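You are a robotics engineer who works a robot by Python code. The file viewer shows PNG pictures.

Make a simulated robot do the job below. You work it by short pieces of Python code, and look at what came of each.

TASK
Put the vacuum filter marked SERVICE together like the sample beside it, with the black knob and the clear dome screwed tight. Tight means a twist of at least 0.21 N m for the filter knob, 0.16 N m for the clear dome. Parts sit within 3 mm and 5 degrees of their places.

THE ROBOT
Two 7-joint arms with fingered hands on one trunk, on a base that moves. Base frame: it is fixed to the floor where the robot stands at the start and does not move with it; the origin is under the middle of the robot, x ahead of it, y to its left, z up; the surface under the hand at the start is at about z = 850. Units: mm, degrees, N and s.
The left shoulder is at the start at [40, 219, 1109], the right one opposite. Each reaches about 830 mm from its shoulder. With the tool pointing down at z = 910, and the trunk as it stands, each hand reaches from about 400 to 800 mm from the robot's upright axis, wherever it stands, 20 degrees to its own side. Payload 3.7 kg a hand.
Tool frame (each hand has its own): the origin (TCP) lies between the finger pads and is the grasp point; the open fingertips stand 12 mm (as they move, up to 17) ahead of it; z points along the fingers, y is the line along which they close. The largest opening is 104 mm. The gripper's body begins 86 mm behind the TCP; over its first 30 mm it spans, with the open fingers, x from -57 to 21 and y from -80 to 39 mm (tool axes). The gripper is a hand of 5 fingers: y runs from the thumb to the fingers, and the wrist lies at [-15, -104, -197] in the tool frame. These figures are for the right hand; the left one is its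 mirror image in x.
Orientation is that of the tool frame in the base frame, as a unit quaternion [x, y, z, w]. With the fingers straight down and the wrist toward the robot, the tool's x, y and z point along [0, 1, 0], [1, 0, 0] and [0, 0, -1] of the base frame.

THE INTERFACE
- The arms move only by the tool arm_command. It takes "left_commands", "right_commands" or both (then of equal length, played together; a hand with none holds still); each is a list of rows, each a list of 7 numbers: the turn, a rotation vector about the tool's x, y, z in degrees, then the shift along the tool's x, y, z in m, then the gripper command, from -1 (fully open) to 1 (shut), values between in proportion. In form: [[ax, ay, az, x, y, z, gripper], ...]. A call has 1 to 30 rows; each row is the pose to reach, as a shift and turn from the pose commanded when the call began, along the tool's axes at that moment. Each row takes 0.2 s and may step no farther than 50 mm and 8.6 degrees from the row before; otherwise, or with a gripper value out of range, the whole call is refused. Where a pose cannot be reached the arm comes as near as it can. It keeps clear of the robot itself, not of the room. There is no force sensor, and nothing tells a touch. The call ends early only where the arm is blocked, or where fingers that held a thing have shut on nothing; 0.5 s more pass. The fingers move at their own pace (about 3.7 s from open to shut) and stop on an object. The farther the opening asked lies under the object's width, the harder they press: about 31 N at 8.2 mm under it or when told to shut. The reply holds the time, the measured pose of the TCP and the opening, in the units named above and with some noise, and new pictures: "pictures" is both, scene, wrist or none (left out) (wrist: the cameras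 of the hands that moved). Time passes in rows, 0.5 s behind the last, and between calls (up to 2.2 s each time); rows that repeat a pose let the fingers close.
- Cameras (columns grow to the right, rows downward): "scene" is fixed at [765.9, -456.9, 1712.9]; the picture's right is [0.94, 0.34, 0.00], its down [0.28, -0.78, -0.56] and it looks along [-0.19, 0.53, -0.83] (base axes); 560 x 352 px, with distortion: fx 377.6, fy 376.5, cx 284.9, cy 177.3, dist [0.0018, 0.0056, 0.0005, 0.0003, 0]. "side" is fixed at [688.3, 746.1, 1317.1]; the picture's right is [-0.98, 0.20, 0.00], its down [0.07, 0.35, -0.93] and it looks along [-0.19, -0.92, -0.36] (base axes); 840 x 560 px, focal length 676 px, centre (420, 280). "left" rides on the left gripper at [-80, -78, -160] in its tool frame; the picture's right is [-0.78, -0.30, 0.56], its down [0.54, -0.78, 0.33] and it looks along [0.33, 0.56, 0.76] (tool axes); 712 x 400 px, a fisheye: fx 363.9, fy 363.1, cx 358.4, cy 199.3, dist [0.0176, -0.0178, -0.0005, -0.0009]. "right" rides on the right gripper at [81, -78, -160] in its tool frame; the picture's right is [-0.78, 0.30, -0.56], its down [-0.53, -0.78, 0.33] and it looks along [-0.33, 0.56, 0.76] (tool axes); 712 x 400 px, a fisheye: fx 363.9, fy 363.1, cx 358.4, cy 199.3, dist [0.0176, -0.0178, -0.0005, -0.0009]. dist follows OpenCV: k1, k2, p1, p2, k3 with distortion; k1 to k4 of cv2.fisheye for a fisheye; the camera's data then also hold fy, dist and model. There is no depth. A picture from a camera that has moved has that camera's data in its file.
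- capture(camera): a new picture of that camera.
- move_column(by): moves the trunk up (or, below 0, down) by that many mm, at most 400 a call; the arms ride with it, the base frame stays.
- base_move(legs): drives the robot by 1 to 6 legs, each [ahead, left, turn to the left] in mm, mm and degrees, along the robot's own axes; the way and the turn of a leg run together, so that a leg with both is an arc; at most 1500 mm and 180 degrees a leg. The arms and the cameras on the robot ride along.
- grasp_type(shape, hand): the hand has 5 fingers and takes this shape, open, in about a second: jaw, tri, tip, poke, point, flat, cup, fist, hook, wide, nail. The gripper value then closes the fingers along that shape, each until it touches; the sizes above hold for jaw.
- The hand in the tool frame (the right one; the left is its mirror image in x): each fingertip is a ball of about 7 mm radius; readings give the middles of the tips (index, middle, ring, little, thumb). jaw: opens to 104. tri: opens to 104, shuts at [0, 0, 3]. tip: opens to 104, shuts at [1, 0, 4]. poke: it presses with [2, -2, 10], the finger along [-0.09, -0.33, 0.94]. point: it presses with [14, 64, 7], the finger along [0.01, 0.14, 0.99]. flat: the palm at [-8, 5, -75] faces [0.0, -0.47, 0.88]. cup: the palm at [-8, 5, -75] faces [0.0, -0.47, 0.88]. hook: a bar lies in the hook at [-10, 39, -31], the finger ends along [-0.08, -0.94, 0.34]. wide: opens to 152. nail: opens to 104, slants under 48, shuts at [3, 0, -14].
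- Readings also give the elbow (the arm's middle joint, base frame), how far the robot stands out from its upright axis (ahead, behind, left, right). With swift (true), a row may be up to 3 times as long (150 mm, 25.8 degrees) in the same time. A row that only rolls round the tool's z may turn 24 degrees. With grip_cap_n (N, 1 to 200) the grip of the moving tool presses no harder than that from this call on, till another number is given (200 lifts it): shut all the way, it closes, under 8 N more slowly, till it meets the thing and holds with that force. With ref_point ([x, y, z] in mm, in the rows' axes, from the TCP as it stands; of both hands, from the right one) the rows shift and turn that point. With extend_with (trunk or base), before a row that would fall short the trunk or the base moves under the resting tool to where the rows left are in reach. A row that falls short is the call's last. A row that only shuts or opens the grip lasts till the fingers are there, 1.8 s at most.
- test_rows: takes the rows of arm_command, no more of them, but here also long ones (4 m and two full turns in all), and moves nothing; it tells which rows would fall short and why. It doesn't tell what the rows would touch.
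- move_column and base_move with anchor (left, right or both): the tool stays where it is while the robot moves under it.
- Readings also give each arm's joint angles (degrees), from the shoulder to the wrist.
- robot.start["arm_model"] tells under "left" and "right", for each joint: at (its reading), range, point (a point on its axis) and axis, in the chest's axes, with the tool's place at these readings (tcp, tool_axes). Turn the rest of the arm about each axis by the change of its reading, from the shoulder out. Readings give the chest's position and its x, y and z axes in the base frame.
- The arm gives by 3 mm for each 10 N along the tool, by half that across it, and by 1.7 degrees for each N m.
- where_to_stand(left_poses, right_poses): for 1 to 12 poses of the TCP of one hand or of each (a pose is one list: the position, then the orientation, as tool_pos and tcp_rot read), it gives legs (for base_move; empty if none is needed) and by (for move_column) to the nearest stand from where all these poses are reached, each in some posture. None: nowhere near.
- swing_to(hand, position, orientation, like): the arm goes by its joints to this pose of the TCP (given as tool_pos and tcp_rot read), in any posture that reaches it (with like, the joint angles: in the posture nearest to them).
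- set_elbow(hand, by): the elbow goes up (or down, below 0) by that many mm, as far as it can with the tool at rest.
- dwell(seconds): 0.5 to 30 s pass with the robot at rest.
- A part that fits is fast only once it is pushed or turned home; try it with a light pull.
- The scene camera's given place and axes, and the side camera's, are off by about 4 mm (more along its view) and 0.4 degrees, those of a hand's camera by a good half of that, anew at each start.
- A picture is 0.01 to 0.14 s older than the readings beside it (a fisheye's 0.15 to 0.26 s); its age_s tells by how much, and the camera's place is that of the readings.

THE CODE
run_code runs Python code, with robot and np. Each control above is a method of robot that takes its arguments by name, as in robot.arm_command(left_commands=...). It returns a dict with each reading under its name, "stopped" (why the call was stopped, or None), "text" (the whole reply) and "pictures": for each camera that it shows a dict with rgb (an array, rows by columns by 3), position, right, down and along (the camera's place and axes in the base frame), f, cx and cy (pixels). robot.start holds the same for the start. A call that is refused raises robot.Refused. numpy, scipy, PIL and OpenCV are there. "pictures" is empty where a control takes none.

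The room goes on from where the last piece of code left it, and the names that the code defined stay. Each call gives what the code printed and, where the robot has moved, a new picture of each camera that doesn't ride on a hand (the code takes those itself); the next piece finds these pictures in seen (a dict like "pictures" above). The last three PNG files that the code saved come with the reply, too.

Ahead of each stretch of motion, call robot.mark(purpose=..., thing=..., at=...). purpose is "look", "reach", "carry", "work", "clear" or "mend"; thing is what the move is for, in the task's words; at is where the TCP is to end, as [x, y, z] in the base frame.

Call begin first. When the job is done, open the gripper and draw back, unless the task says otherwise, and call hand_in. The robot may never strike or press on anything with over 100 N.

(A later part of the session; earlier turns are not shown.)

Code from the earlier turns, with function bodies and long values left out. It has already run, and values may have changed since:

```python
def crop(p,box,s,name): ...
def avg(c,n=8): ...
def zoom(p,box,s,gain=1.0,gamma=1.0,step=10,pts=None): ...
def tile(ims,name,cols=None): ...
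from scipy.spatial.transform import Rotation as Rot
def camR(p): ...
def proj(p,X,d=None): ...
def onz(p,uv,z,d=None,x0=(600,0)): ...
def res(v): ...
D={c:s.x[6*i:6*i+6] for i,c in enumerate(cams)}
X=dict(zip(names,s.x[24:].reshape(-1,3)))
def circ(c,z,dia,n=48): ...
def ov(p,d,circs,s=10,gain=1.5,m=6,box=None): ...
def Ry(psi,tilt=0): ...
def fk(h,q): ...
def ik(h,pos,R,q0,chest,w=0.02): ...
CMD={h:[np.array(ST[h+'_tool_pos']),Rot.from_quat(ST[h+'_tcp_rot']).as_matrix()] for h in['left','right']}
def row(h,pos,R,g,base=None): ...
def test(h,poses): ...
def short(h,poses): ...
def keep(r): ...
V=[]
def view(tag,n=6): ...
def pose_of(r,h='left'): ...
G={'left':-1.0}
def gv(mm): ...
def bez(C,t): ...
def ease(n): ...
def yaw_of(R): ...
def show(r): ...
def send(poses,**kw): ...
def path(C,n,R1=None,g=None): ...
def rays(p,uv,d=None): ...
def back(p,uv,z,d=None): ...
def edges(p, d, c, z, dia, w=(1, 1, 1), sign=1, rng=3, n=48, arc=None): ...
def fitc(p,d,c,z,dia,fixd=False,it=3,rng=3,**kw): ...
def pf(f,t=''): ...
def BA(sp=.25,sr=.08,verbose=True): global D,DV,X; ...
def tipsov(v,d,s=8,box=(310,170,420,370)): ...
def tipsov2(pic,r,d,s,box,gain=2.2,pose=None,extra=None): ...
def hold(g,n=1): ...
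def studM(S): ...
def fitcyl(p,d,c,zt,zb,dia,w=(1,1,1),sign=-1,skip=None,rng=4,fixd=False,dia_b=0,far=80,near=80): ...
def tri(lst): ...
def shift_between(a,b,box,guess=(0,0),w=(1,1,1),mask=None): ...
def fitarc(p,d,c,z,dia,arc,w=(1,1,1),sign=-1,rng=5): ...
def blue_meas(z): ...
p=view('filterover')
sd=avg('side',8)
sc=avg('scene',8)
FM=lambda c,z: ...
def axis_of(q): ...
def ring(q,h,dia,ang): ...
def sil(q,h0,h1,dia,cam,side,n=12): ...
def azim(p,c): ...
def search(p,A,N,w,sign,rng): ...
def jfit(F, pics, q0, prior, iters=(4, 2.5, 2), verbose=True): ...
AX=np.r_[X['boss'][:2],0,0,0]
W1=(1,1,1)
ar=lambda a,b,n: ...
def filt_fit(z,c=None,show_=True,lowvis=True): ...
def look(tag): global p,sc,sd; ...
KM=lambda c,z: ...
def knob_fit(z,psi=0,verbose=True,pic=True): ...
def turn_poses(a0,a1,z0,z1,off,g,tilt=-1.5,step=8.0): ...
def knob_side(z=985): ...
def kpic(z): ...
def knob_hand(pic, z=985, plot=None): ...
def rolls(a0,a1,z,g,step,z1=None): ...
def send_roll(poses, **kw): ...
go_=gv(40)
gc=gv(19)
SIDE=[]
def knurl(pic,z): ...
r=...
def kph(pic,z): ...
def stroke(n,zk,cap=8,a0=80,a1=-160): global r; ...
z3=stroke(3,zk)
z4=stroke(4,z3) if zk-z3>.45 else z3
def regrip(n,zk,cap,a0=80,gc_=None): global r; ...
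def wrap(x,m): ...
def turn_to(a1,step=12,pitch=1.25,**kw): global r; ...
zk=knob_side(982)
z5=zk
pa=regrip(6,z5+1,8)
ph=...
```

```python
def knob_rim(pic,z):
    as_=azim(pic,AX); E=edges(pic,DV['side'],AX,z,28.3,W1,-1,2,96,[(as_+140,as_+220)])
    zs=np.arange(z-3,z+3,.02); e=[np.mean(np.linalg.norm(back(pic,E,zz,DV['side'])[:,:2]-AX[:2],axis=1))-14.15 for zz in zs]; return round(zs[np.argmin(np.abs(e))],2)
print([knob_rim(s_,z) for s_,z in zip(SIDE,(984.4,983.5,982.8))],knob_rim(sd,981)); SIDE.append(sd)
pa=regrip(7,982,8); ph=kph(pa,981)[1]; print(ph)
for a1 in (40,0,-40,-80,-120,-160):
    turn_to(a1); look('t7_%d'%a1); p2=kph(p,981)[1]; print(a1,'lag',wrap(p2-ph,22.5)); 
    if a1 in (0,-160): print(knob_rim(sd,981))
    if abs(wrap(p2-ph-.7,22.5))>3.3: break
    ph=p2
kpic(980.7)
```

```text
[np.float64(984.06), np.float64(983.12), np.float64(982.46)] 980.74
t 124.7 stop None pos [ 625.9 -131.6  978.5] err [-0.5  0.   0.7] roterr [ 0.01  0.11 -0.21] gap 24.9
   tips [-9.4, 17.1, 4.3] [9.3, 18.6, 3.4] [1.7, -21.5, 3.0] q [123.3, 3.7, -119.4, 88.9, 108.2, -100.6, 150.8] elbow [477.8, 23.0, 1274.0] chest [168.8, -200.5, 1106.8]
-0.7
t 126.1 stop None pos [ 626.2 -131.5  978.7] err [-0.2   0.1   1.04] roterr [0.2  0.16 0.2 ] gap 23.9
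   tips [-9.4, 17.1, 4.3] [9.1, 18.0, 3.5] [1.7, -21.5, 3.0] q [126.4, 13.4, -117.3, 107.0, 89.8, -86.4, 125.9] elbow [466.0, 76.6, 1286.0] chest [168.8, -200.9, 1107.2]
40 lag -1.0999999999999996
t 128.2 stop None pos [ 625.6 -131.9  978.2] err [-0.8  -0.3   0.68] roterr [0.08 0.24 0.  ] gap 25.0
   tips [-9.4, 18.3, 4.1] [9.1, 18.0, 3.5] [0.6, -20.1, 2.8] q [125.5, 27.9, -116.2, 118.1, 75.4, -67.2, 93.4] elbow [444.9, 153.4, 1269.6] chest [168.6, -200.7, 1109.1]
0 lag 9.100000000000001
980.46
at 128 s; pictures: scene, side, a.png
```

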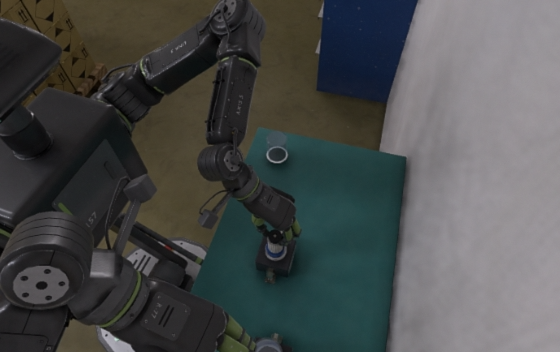

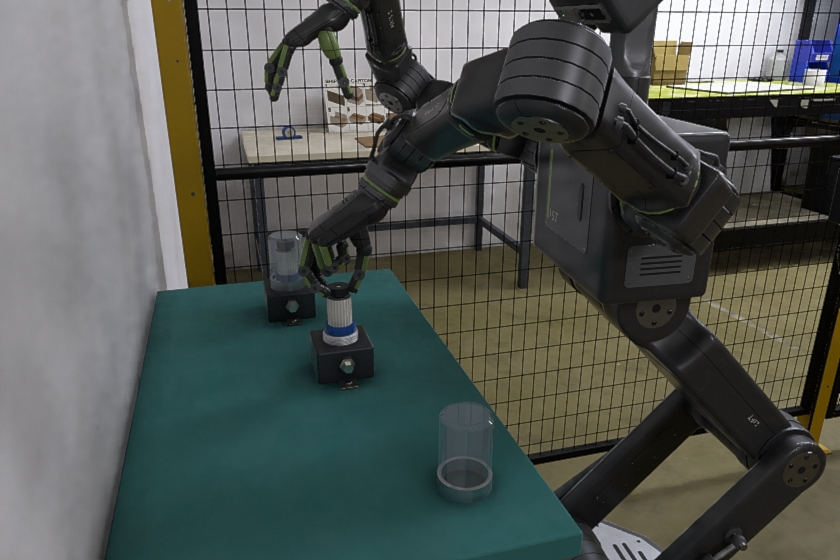

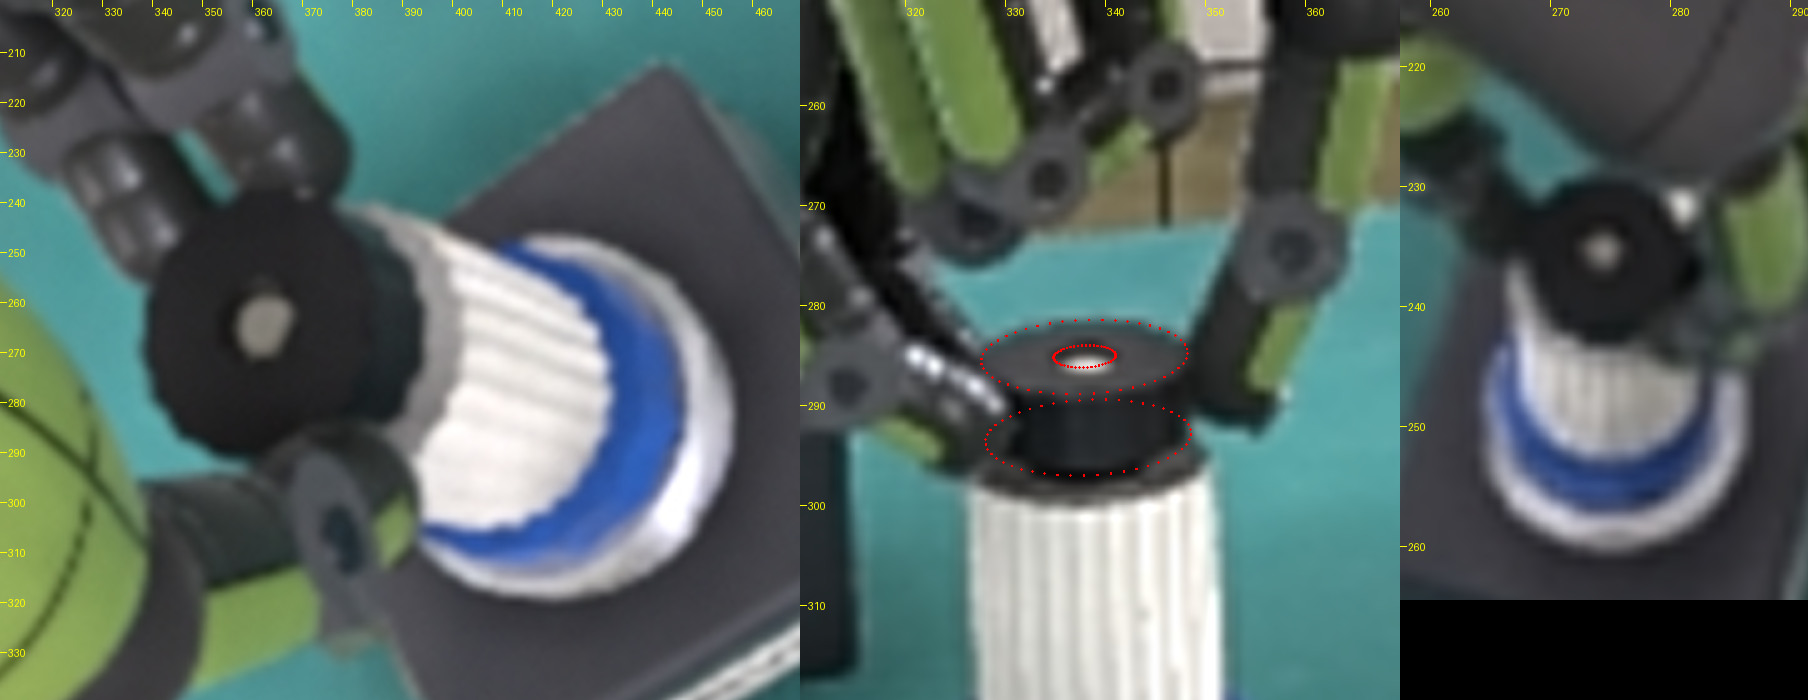

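```python
MR=Rot.from_matrix([camR(v['p'])@pose_of(v['r'])[1] for v in V]).mean().as_matrix()
def yawerrs(v):
    Rc=v['r']['cmd'][1]; a=np.degrees(Rot.from_matrix(pose_of(v['r'])[1]@Rc.T).as_rotvec())[2]
    b=np.degrees(Rot.from_matrix(camR(v['p']).T@MR@Rc.T).as_rotvec())[2]
    c=np.degrees(Rot.from_matrix(np.array(v['r']['chest axes']).T@fk('left',v['r']['left_joint angles'])[1]@Rc.T).as_rotvec())[2]
    return np.array([a,b,c])
for v in V[-17:]: print(v['tag'],yawerrs(v))
ph=kph(p,980.5)[1]
gt=gv(14); z=CMD['left'][0][2]
r=send_roll(hold(gt)+rolls(0,-12,z,gt,5),grip_cap_n=20)
look('tight1'); p2=kph(p,980.5)[1]; print('lag',wrap(p2-ph,22.5),yawerrs(V[-1]),knob_rim(sd,980.5)); ph=p2
kpic(980.5)
```

```text
regrip2 [-0.21 -0.19 -0.11]
turn2 [-0.21 -0.2  -0.16]
regrip3 [-0.33 -0.31 -0.19]
turn3 [-0.21 -0.25 -0.09]
regrip4 [-0.1  -0.18 -0.06]
turn4 [0.2  0.19 0.1 ]
regrip5 [-0.21 -0.13 -0.26]
t5_0 [-0.16 -0.14 -0.08]
t5_-80 [-0.02  0.1   0.13]
t5_-160 [ 0.04 -0.02 -0.03]
regrip6 [-0.1  -0.03 -0.11]
t6_0 [-0.32 -0.3  -0.41]
t6_-80 [0.21 0.22 0.12]
t6_-160 [0.04 0.15 0.1 ]
regrip7 [-0.21 -0.04 -0.14]
t7_40 [0.2  0.09 0.09]
t7_0 [ 0.    0.05 -0.03]
t 129.8 stop None pos [ 625.6 -131.8  978.5] err [-0.8  -0.2   0.98] roterr [ 0.02  0.16 -0.02] gap 21.5
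   tips [-9.3, 17.3, 4.5] [9.8, 16.6, 3.3] [0.1, -18.9, 2.8] q [125.0, 32.0, -116.5, 118.6, 75.2, -59.9, 80.4] elbow [440.7, 171.3, 1263.2] chest [168.2, -200.7, 1109.1]
lag -4.3 [-0.02  0.19  0.2 ] 980.42
at 130 s; pictures: scene, side, a.png
```

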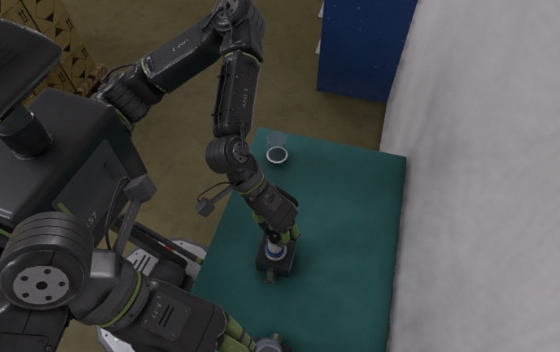

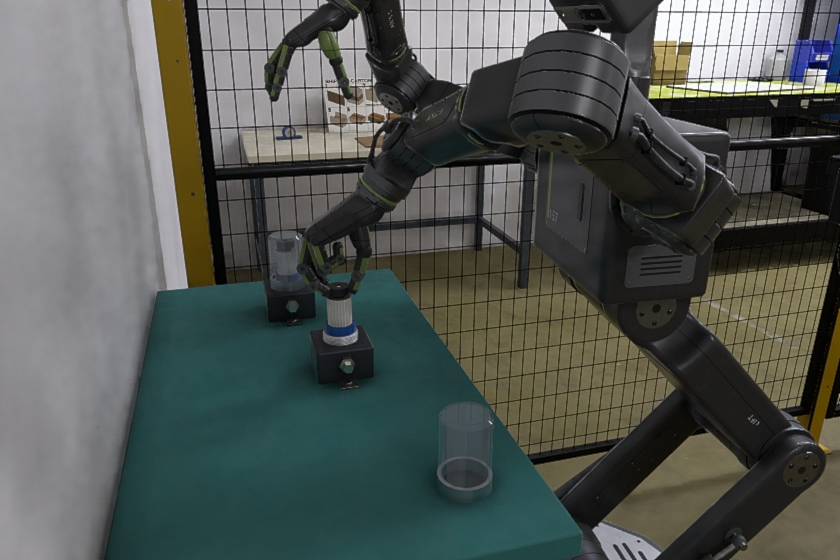

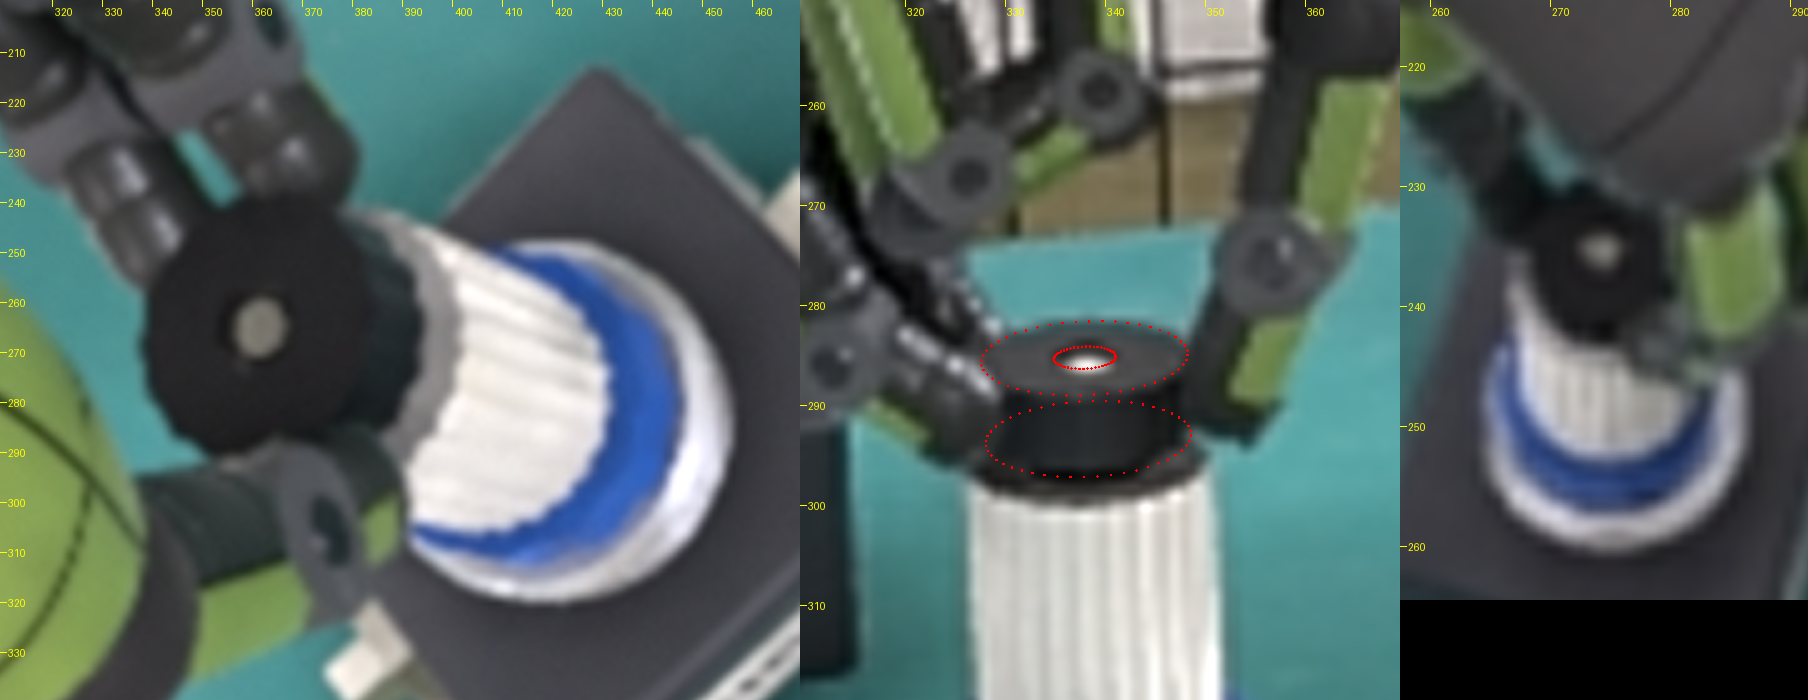

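```python
for a1 in (-27,-42,-57):
    turn_to(a1,step=6,pitch=0); look('tight%d'%a1); p2=kph(p,980.5)[1]; lag=wrap(p2-ph-7,22.5)+7; print(a1,'lag',lag,yawerrs(V[-1])); ph=p2
    if lag>8 or yawerrs(V[-1]).mean()>.6: break
kpic(980.4)
```

```text
t 131.0 stop None pos [ 626.  -131.3  978.5] err [-0.4   0.3   0.98] roterr [-0.02  0.26  0.6 ] gap 21.0
   tips [-9.3, 17.3, 4.5] [9.8, 16.6, 3.3] [-1.4, -19.7, 3.1] q [123.8, 36.4, -116.2, 117.5, 79.3, -51.5, 60.9] elbow [432.3, 192.3, 1249.9] chest [168.1, -200.3, 1107.0]
-27 lag 6.5 [0.6  0.48 0.49]
t 132.1 stop None pos [ 626.  -131.4  978.3] err [-0.4   0.2   0.78] roterr [-0.2   0.16  0.52] gap 20.8
   tips [-9.3, 17.3, 4.5] [9.8, 16.6, 3.3] [-1.0, -19.1, 2.9] q [120.6, 39.8, -113.8, 114.7, 88.4, -46.1, 37.1] elbow [427.9, 208.0, 1230.2] chest [168.1, -200.0, 1107.0]
-42 lag 5.899999999999999 [0.52 0.49 0.53]
t 133.2 stop None pos [ 626.1 -131.   977.6] err [-0.3   0.6   0.08] roterr [-0.03  0.11  0.46] gap 20.6
   tips [-9.3, 17.3, 4.5] [9.2, 16.3, 3.3] [0.0, -19.4, 2.9] q [116.4, 41.7, -110.2, 109.9, 101.7, -45.2, 9.8] elbow [431.8, 217.5, 1216.0] chest [169.8, -199.1, 1106.8]
-57 lag 15.5 [0.46 0.44 0.55]
at 133 s; pictures: scene, side, a.png
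```

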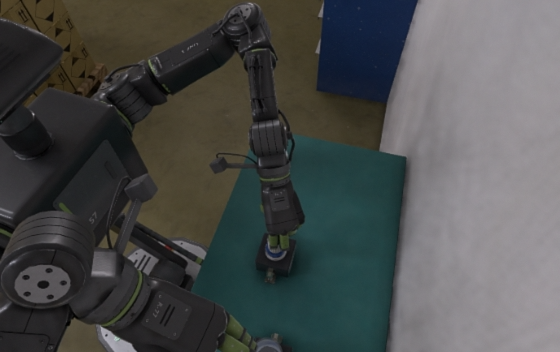

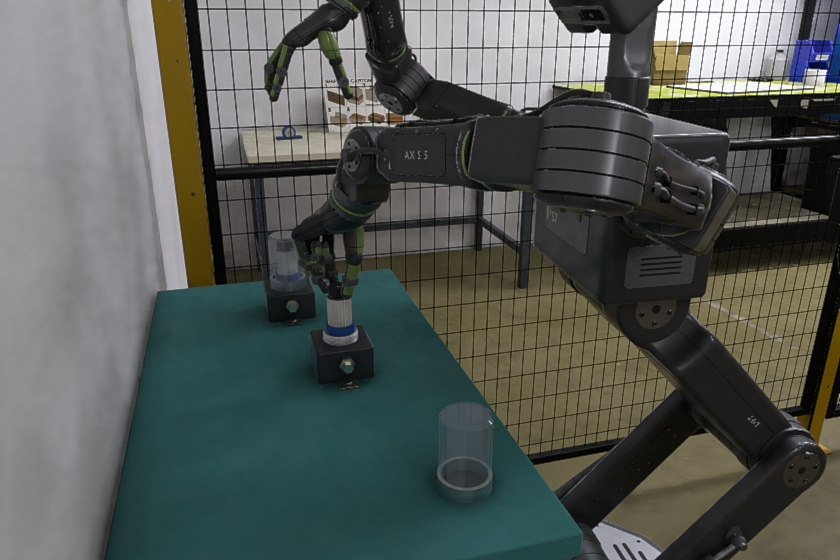

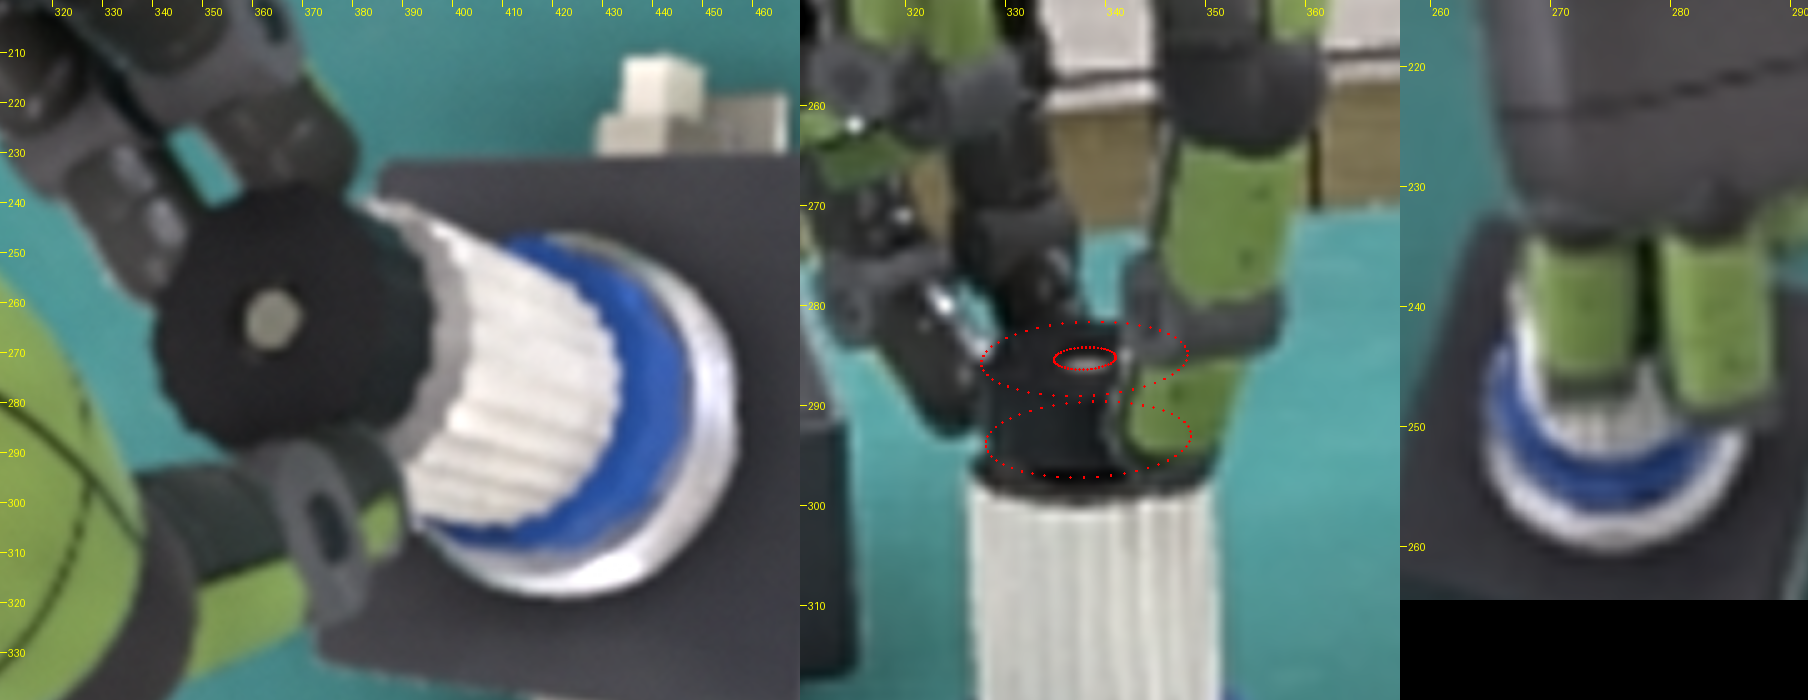

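```python
gt=gv(10); z=CMD['left'][0][2]
r=send_roll(hold(gt)+rolls(-57,-71,z,gt,6),grip_cap_n=28)
look('tight71'); p2=kph(p,980.4)[1]; print('lag',wrap(p2-ph-7,22.5)+7,yawerrs(V[-1])); ph=p2
if r['left_finger_gap']>16:
    turn_to(-85,step=6,pitch=0); look('tight85'); p2=kph(p,980.4)[1]; print('lag',wrap(p2-ph-7,22.5)+7,yawerrs(V[-1])); ph=p2
kpic(980.4)
```

```text
t 134.6 stop None pos [ 626.2 -130.9  977.6] err [-0.2   0.7   0.08] roterr [-0.23 -0.04  0.45] gap 19.1
   tips [-10.8, 17.2, 3.8] [10.4, 14.5, 3.0] [0.2, -18.5, 3.0] q [110.4, 42.1, -103.8, 104.5, 112.5, -50.1, -13.5] elbow [440.7, 216.9, 1190.3] chest [170.2, -199.2, 1106.7]
lag 0.6999999999999993 [0.45 0.53 0.52]
t 135.6 stop None pos [ 628.7 -131.6  977.9] err [2.3  0.   0.38] roterr [-0.34 -0.01  0.96] gap 18.2
   tips [-11.2, 17.9, 3.6] [10.4, 14.5, 3.0] [-2.9, -18.7, 2.9] q [105.8, 40.4, -99.1, 98.2, 121.1, -56.9, -33.2] elbow [449.9, 210.4, 1176.7] chest [168.7, -199.1, 1108.8]
lag 7.399999999999999 [0.96 0.84 0.89]
at 136 s; pictures: scene, side, a.png
```

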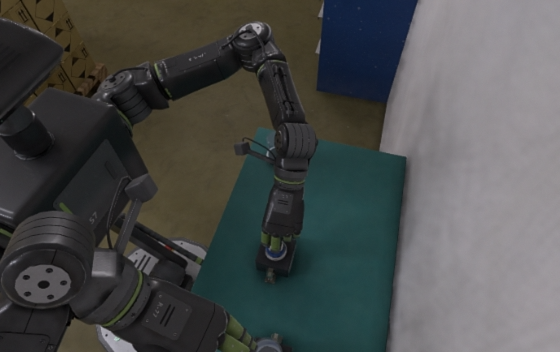

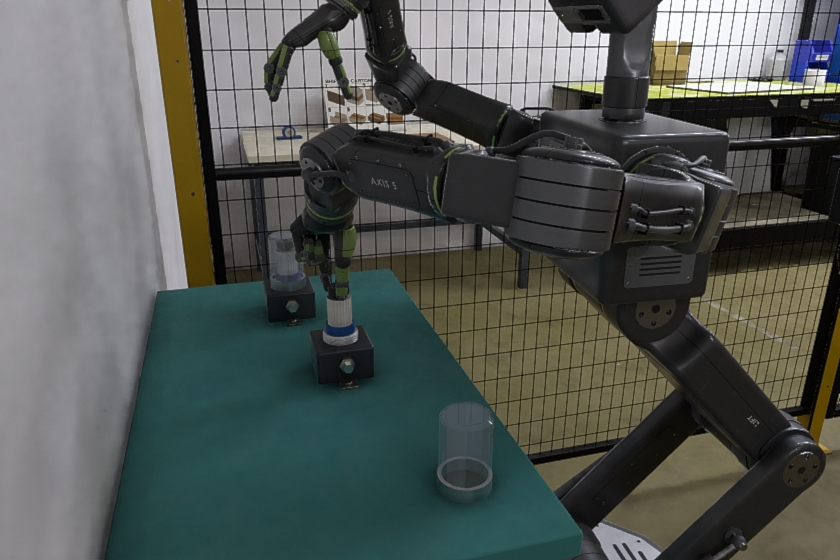

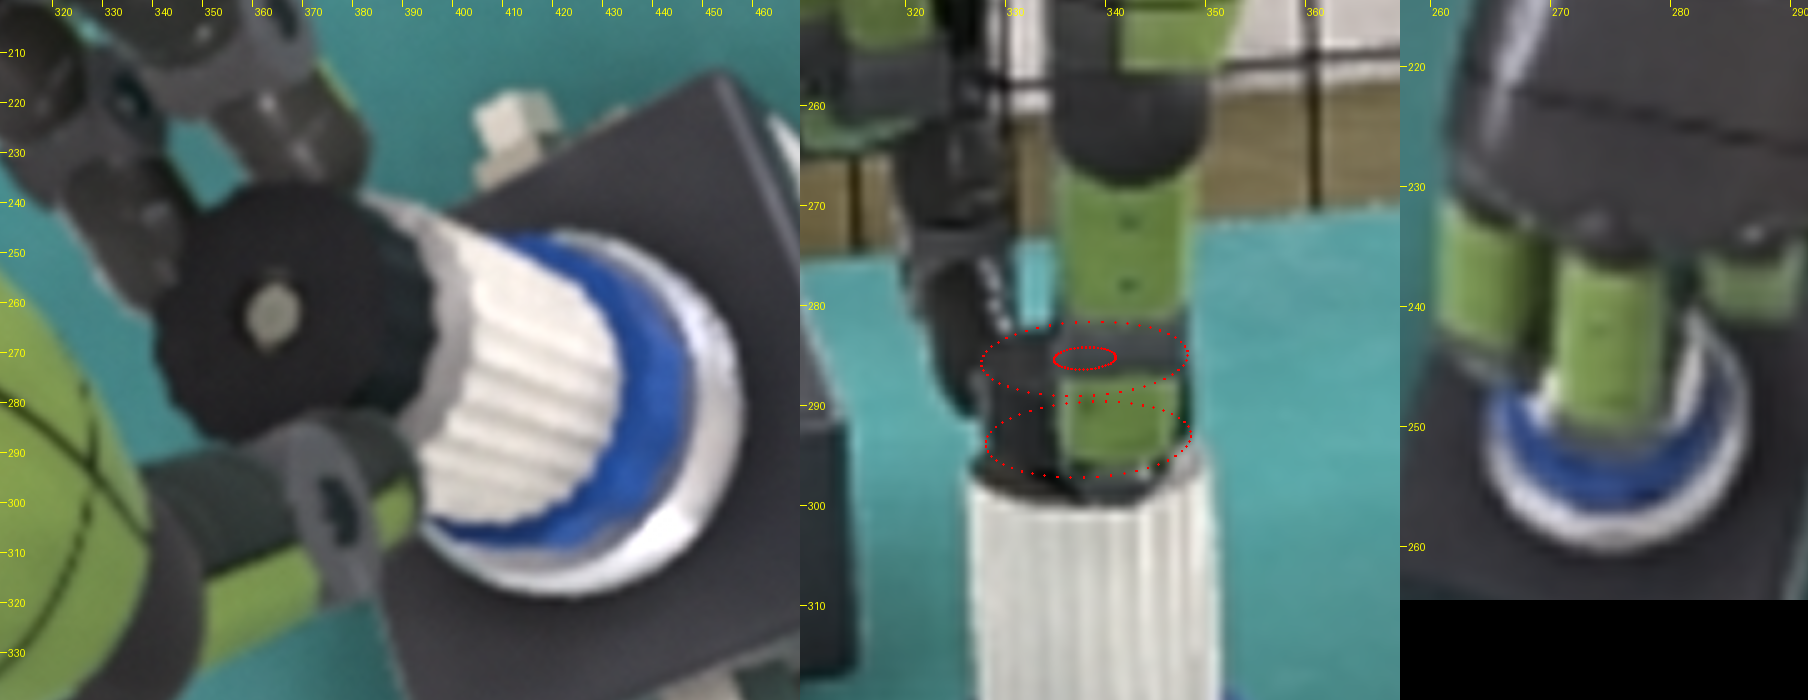

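```python
c=CMD['left'][0]; Rn=CMD['left'][1]; g=gv(76)
DM=np.array([521.0,158.3]); RD=Ry(-30,-1.0)
up=[(c+[0,0,dz],Rn,g) for dz in (5,17,33)]
sv=CMD['left']; CMD['left']=[up[-1][0],Rn]
go=path([(615,-80,1035),(DM[0],DM[1],1030),(DM[0],DM[1],966)],13,RD,g)+[(np.r_[DM,z],RD,g) for z in (955,943,933,928)]
CMD['left']=sv
t=test('left',[(a,b) for a,b,_ in up+go]); print(t)
assert t.startswith('every')
robot.mark(purpose='clear',thing='black filter knob',at=[float(x) for x in up[-1][0]])
r=send(hold(gv(42))+up)
robot.mark(purpose='reach',thing='clear dome',at=[521,158.3,929])
r=send(go)
look('atdome')
DMM=lambda c,z:[(c,z+14.5,60),(c,z+14.5,50.5),(c,z,60),(c,z+86,56),(c,z+90,48)]
print(knob_rim(sd,980.4))
tile([tipsov2(p,r,D['left'],5,(290,170,490,360),1.6,extra=np.vstack([circ(*a) for a in DMM(X['dring'],851)])),tipsov2(sd,r,DV['side'],6,(400,360,530,510),1.8)],'a.png')
tile([ov(sd,DV['side'],KM(X['boss'],980.4)[:3],11,1.8,box=(310,270,370,350)),zoom(sd,(260,222,320,302),11,1.8)],'b.png')
```

```text
every row is in reach
left fingertips at the last pose, as now bent (base frame): [[531.0, 140.0, 926.0], [539.0, 159.0, 926.0], [529.0, 182.0, 995.0], [534.0, 193.0, 999.0], [503.0, 165.0, 926.0]]
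t 137.4 stop None pos [ 625.2 -132.5 1012.3] err [-1.2  -0.9   1.78] roterr [-0.    0.11  0.04] gap 74.7
   tips [-9.5, 46.0, 4.8] [8.9, 45.2, 4.1] [-0.2, -46.0, 3.4] q [108.0, 39.7, -96.3, 96.2, 123.5, -61.5, -33.0] elbow [453.8, 204.4, 1183.5] chest [168.0, -201.3, 1108.0]
t 141.8 stop None pos [522.6 160.  928.4] err [1.6 1.7 0.4] roterr [-0.18  0.21  0.25] gap 74.8
   tips [-9.5, 46.0, 4.8] [8.9, 45.2, 4.1] [-0.2, -46.0, 3.4] q [114.3, 101.8, -107.4, 126.7, 93.2, -60.3, -4.7] elbow [165.9, 334.4, 1083.4] chest [166.7, -198.3, 1108.1]
980.26
at 142 s; pictures: scene, side, a.png, b.png
```

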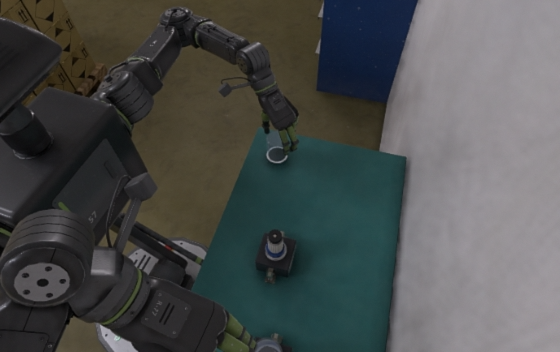

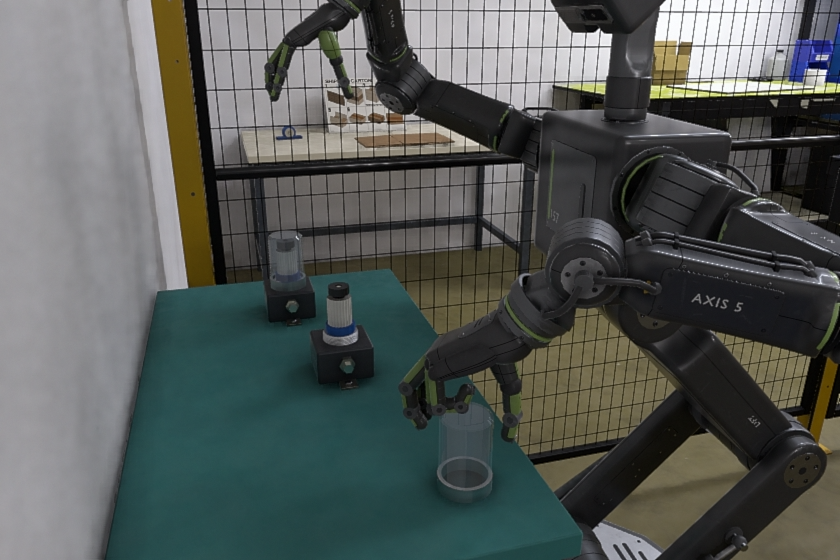

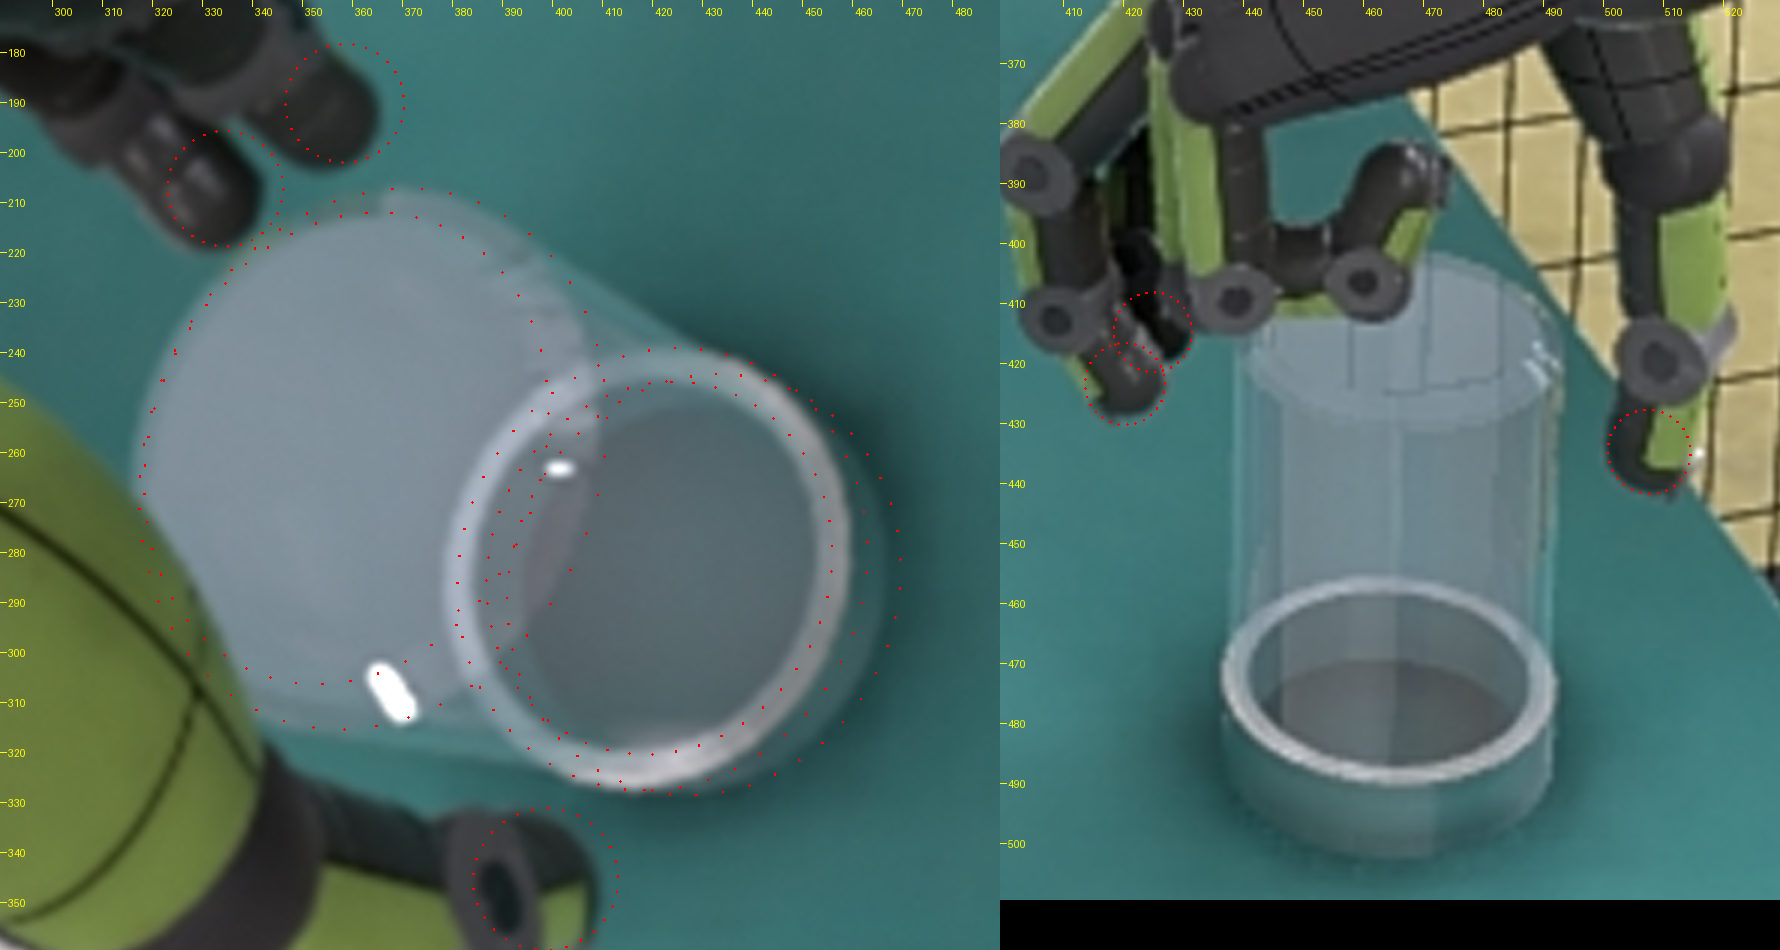

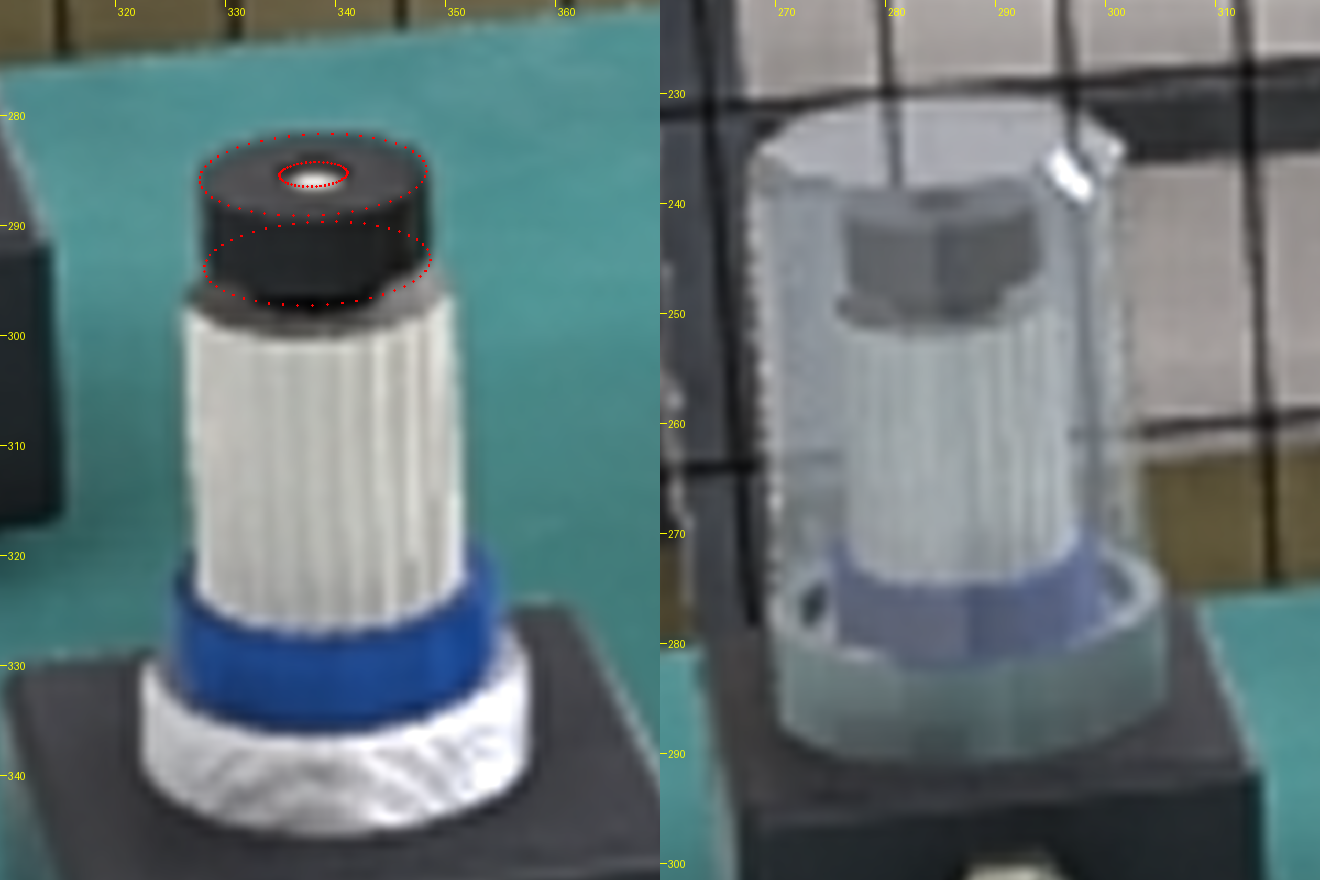

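```python
c=CMD['left'][0]+[-1.6,-1.8,0]
r=send([(c,RD,gv(70)),(c,RD,gv(47))],grip_cap_n=7)
look('gripdome')
tile([tipsov2(p,r,D['left'],5,(290,170,490,360),1.6),tipsov2(sd,r,DV['side'],6,(400,360,530,510),1.8,extra=np.vstack([circ(*a) for a in DMM(X['dring'],851)]))],'a.png')
```

```text
t 143.3 stop None pos [519.9 157.3 930.3] err [0.5 0.8 2.3] roterr [-0.18  0.21  0.25] gap 50.0
   tips [-8.6, 31.1, 3.0] [8.8, 32.3, 3.5] [-0.3, -33.6, 2.3] q [114.3, 102.1, -107.1, 127.4, 93.0, -60.4, -4.2] elbow [165.5, 332.6, 1083.0] chest [166.8, -198.3, 1108.1]
at 143 s; pictures: scene, side, a.png
```

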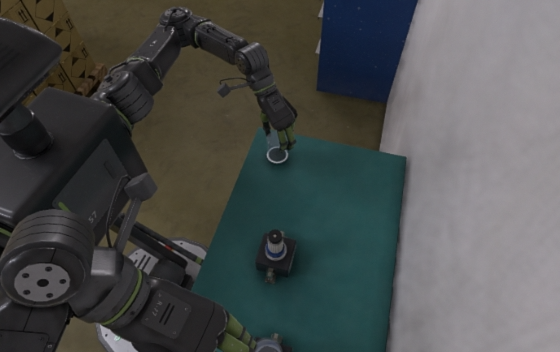

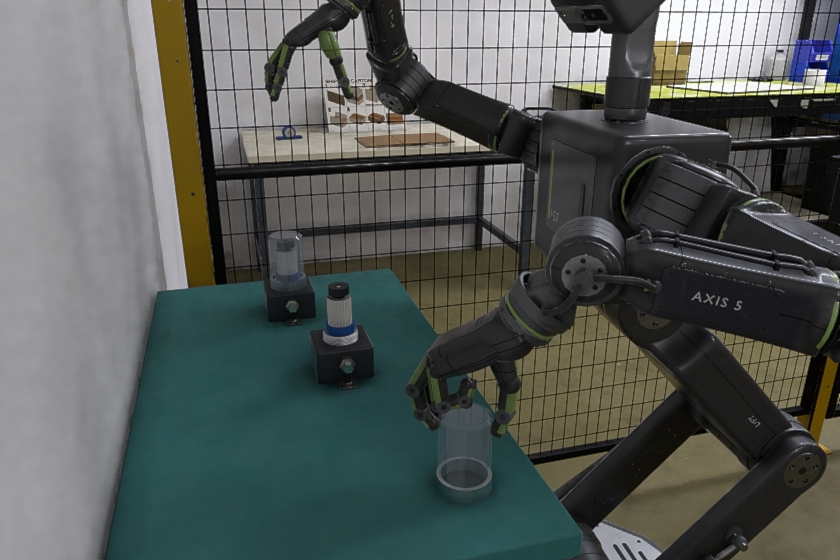

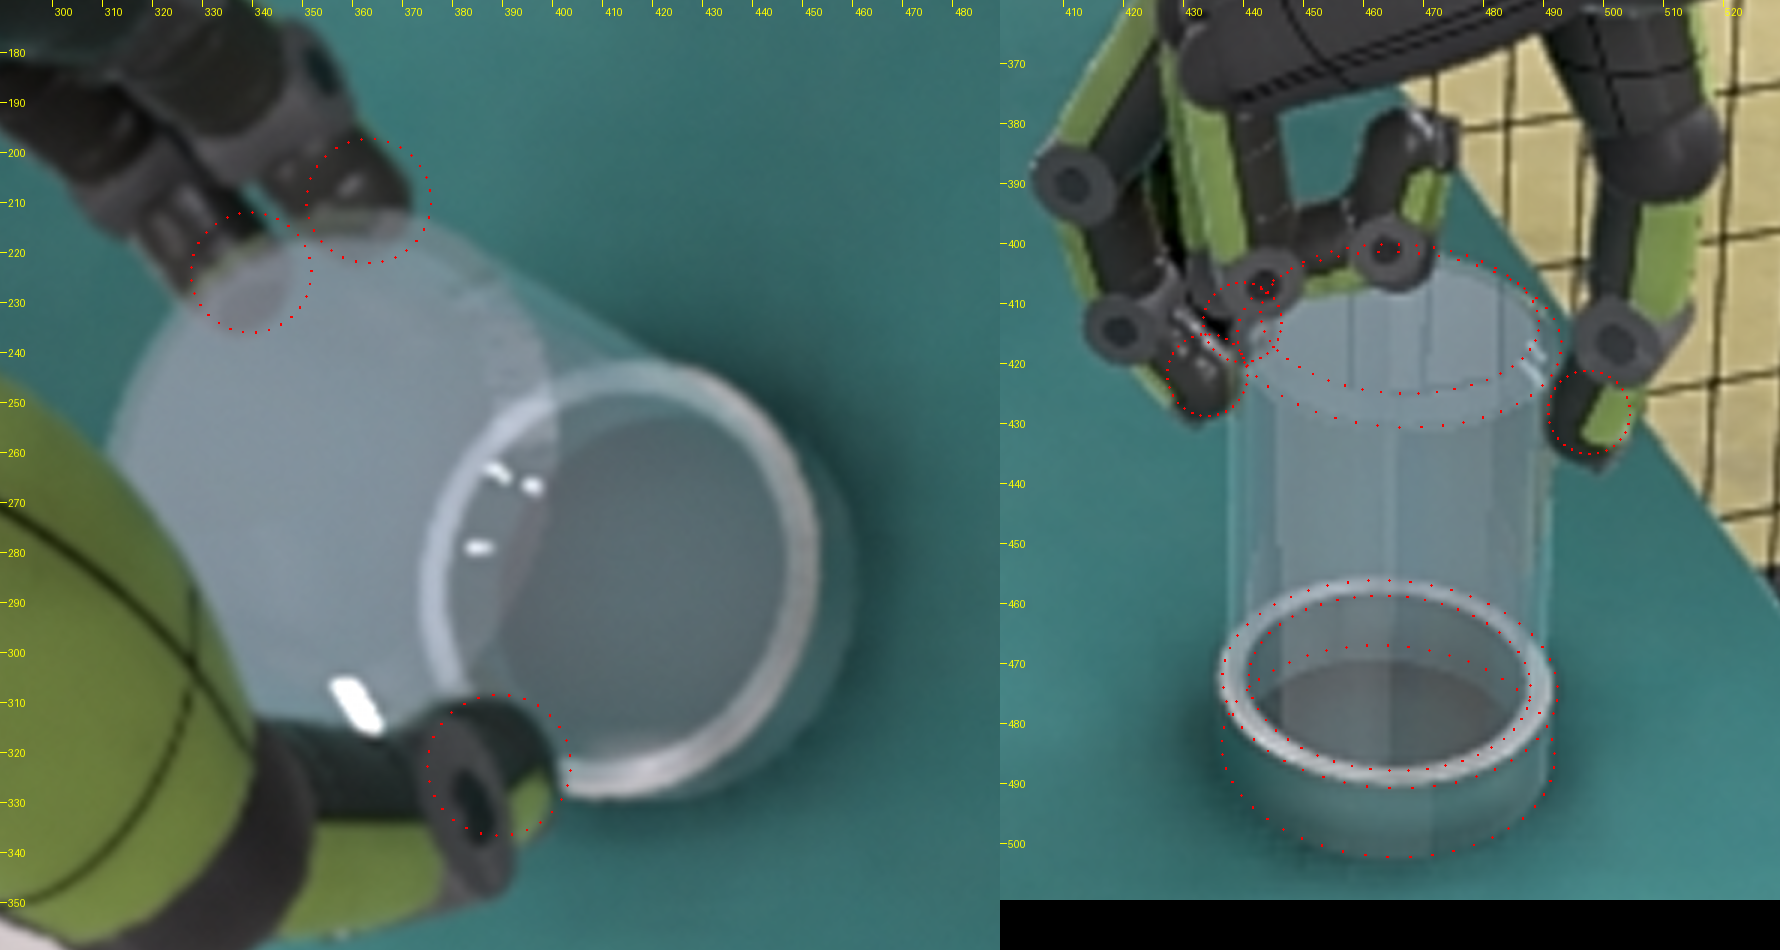

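```python
robot.mark(purpose='carry',thing='clear dome',at=[626.4,-131.6,986])
c=CMD['left'][0]; g=G['left']; T0=np.array([626.4,-131.6]); RP=Ry(30,-1.0)
ps=[(c+[0,0,4],RD,g),(c+[0,0,14],RD,g)]
for t in ease(18):
    tt=np.clip((t-.2)/.75,0,1); ps.append((bez([c+[0,0,14],(535,140,1060),(T0[0],T0[1],1140),(T0[0],T0[1],1078)],t),Ry(-30+60*tt,-1.0),g))
ps+=[(np.r_[T0,z],RP,g) for z in (1072,1068)]
t=test('left',[(p_,R) for p_,R,g in ps]); print(t.split('\n')[0]); print(np.array([q[0] for q in ps])[-10:]); assert t.startswith('every')
r=send(ps)
look('domeover')
tile([zoom(p,(290,170,490,360),5,1.6),ov(sd,DV['side'],DMM(X['boss'],990),7,1.6,box=(295,190,385,325)),zoom(sc,(250,195,300,270),10,2)],'a.png')
```

```text
every row is in reach
[[ 599.99  -54.39 1095.38]
 [ 608.67  -79.56 1098.99]
 [ 615.55  -99.64 1099.3 ]
 [ 620.52 -114.24 1096.91]
 [ 623.73 -123.7  1092.64]
 [ 625.5  -128.92 1087.44]
 [ 626.24 -131.12 1082.28]
 [ 626.4  -131.6  1078.  ]
 [ 626.4  -131.6  1072.  ]
 [ 626.4  -131.6  1068.  ]]
t 148.9 stop None pos [ 626.5 -131.  1068.1] err [0.1 0.6 0.1] roterr [ 0.02  0.17 -0.  ] gap 49.8
   tips [-9.6, 31.0, 3.7] [8.8, 32.3, 3.5] [-0.3, -33.6, 2.3] q [127.5, 20.4, -102.8, 105.3, 88.4, -95.8, 109.1] elbow [449.9, 111.2, 1289.0] chest [168.4, -201.2, 1107.5]
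at 149 s; pictures: scene, side
```

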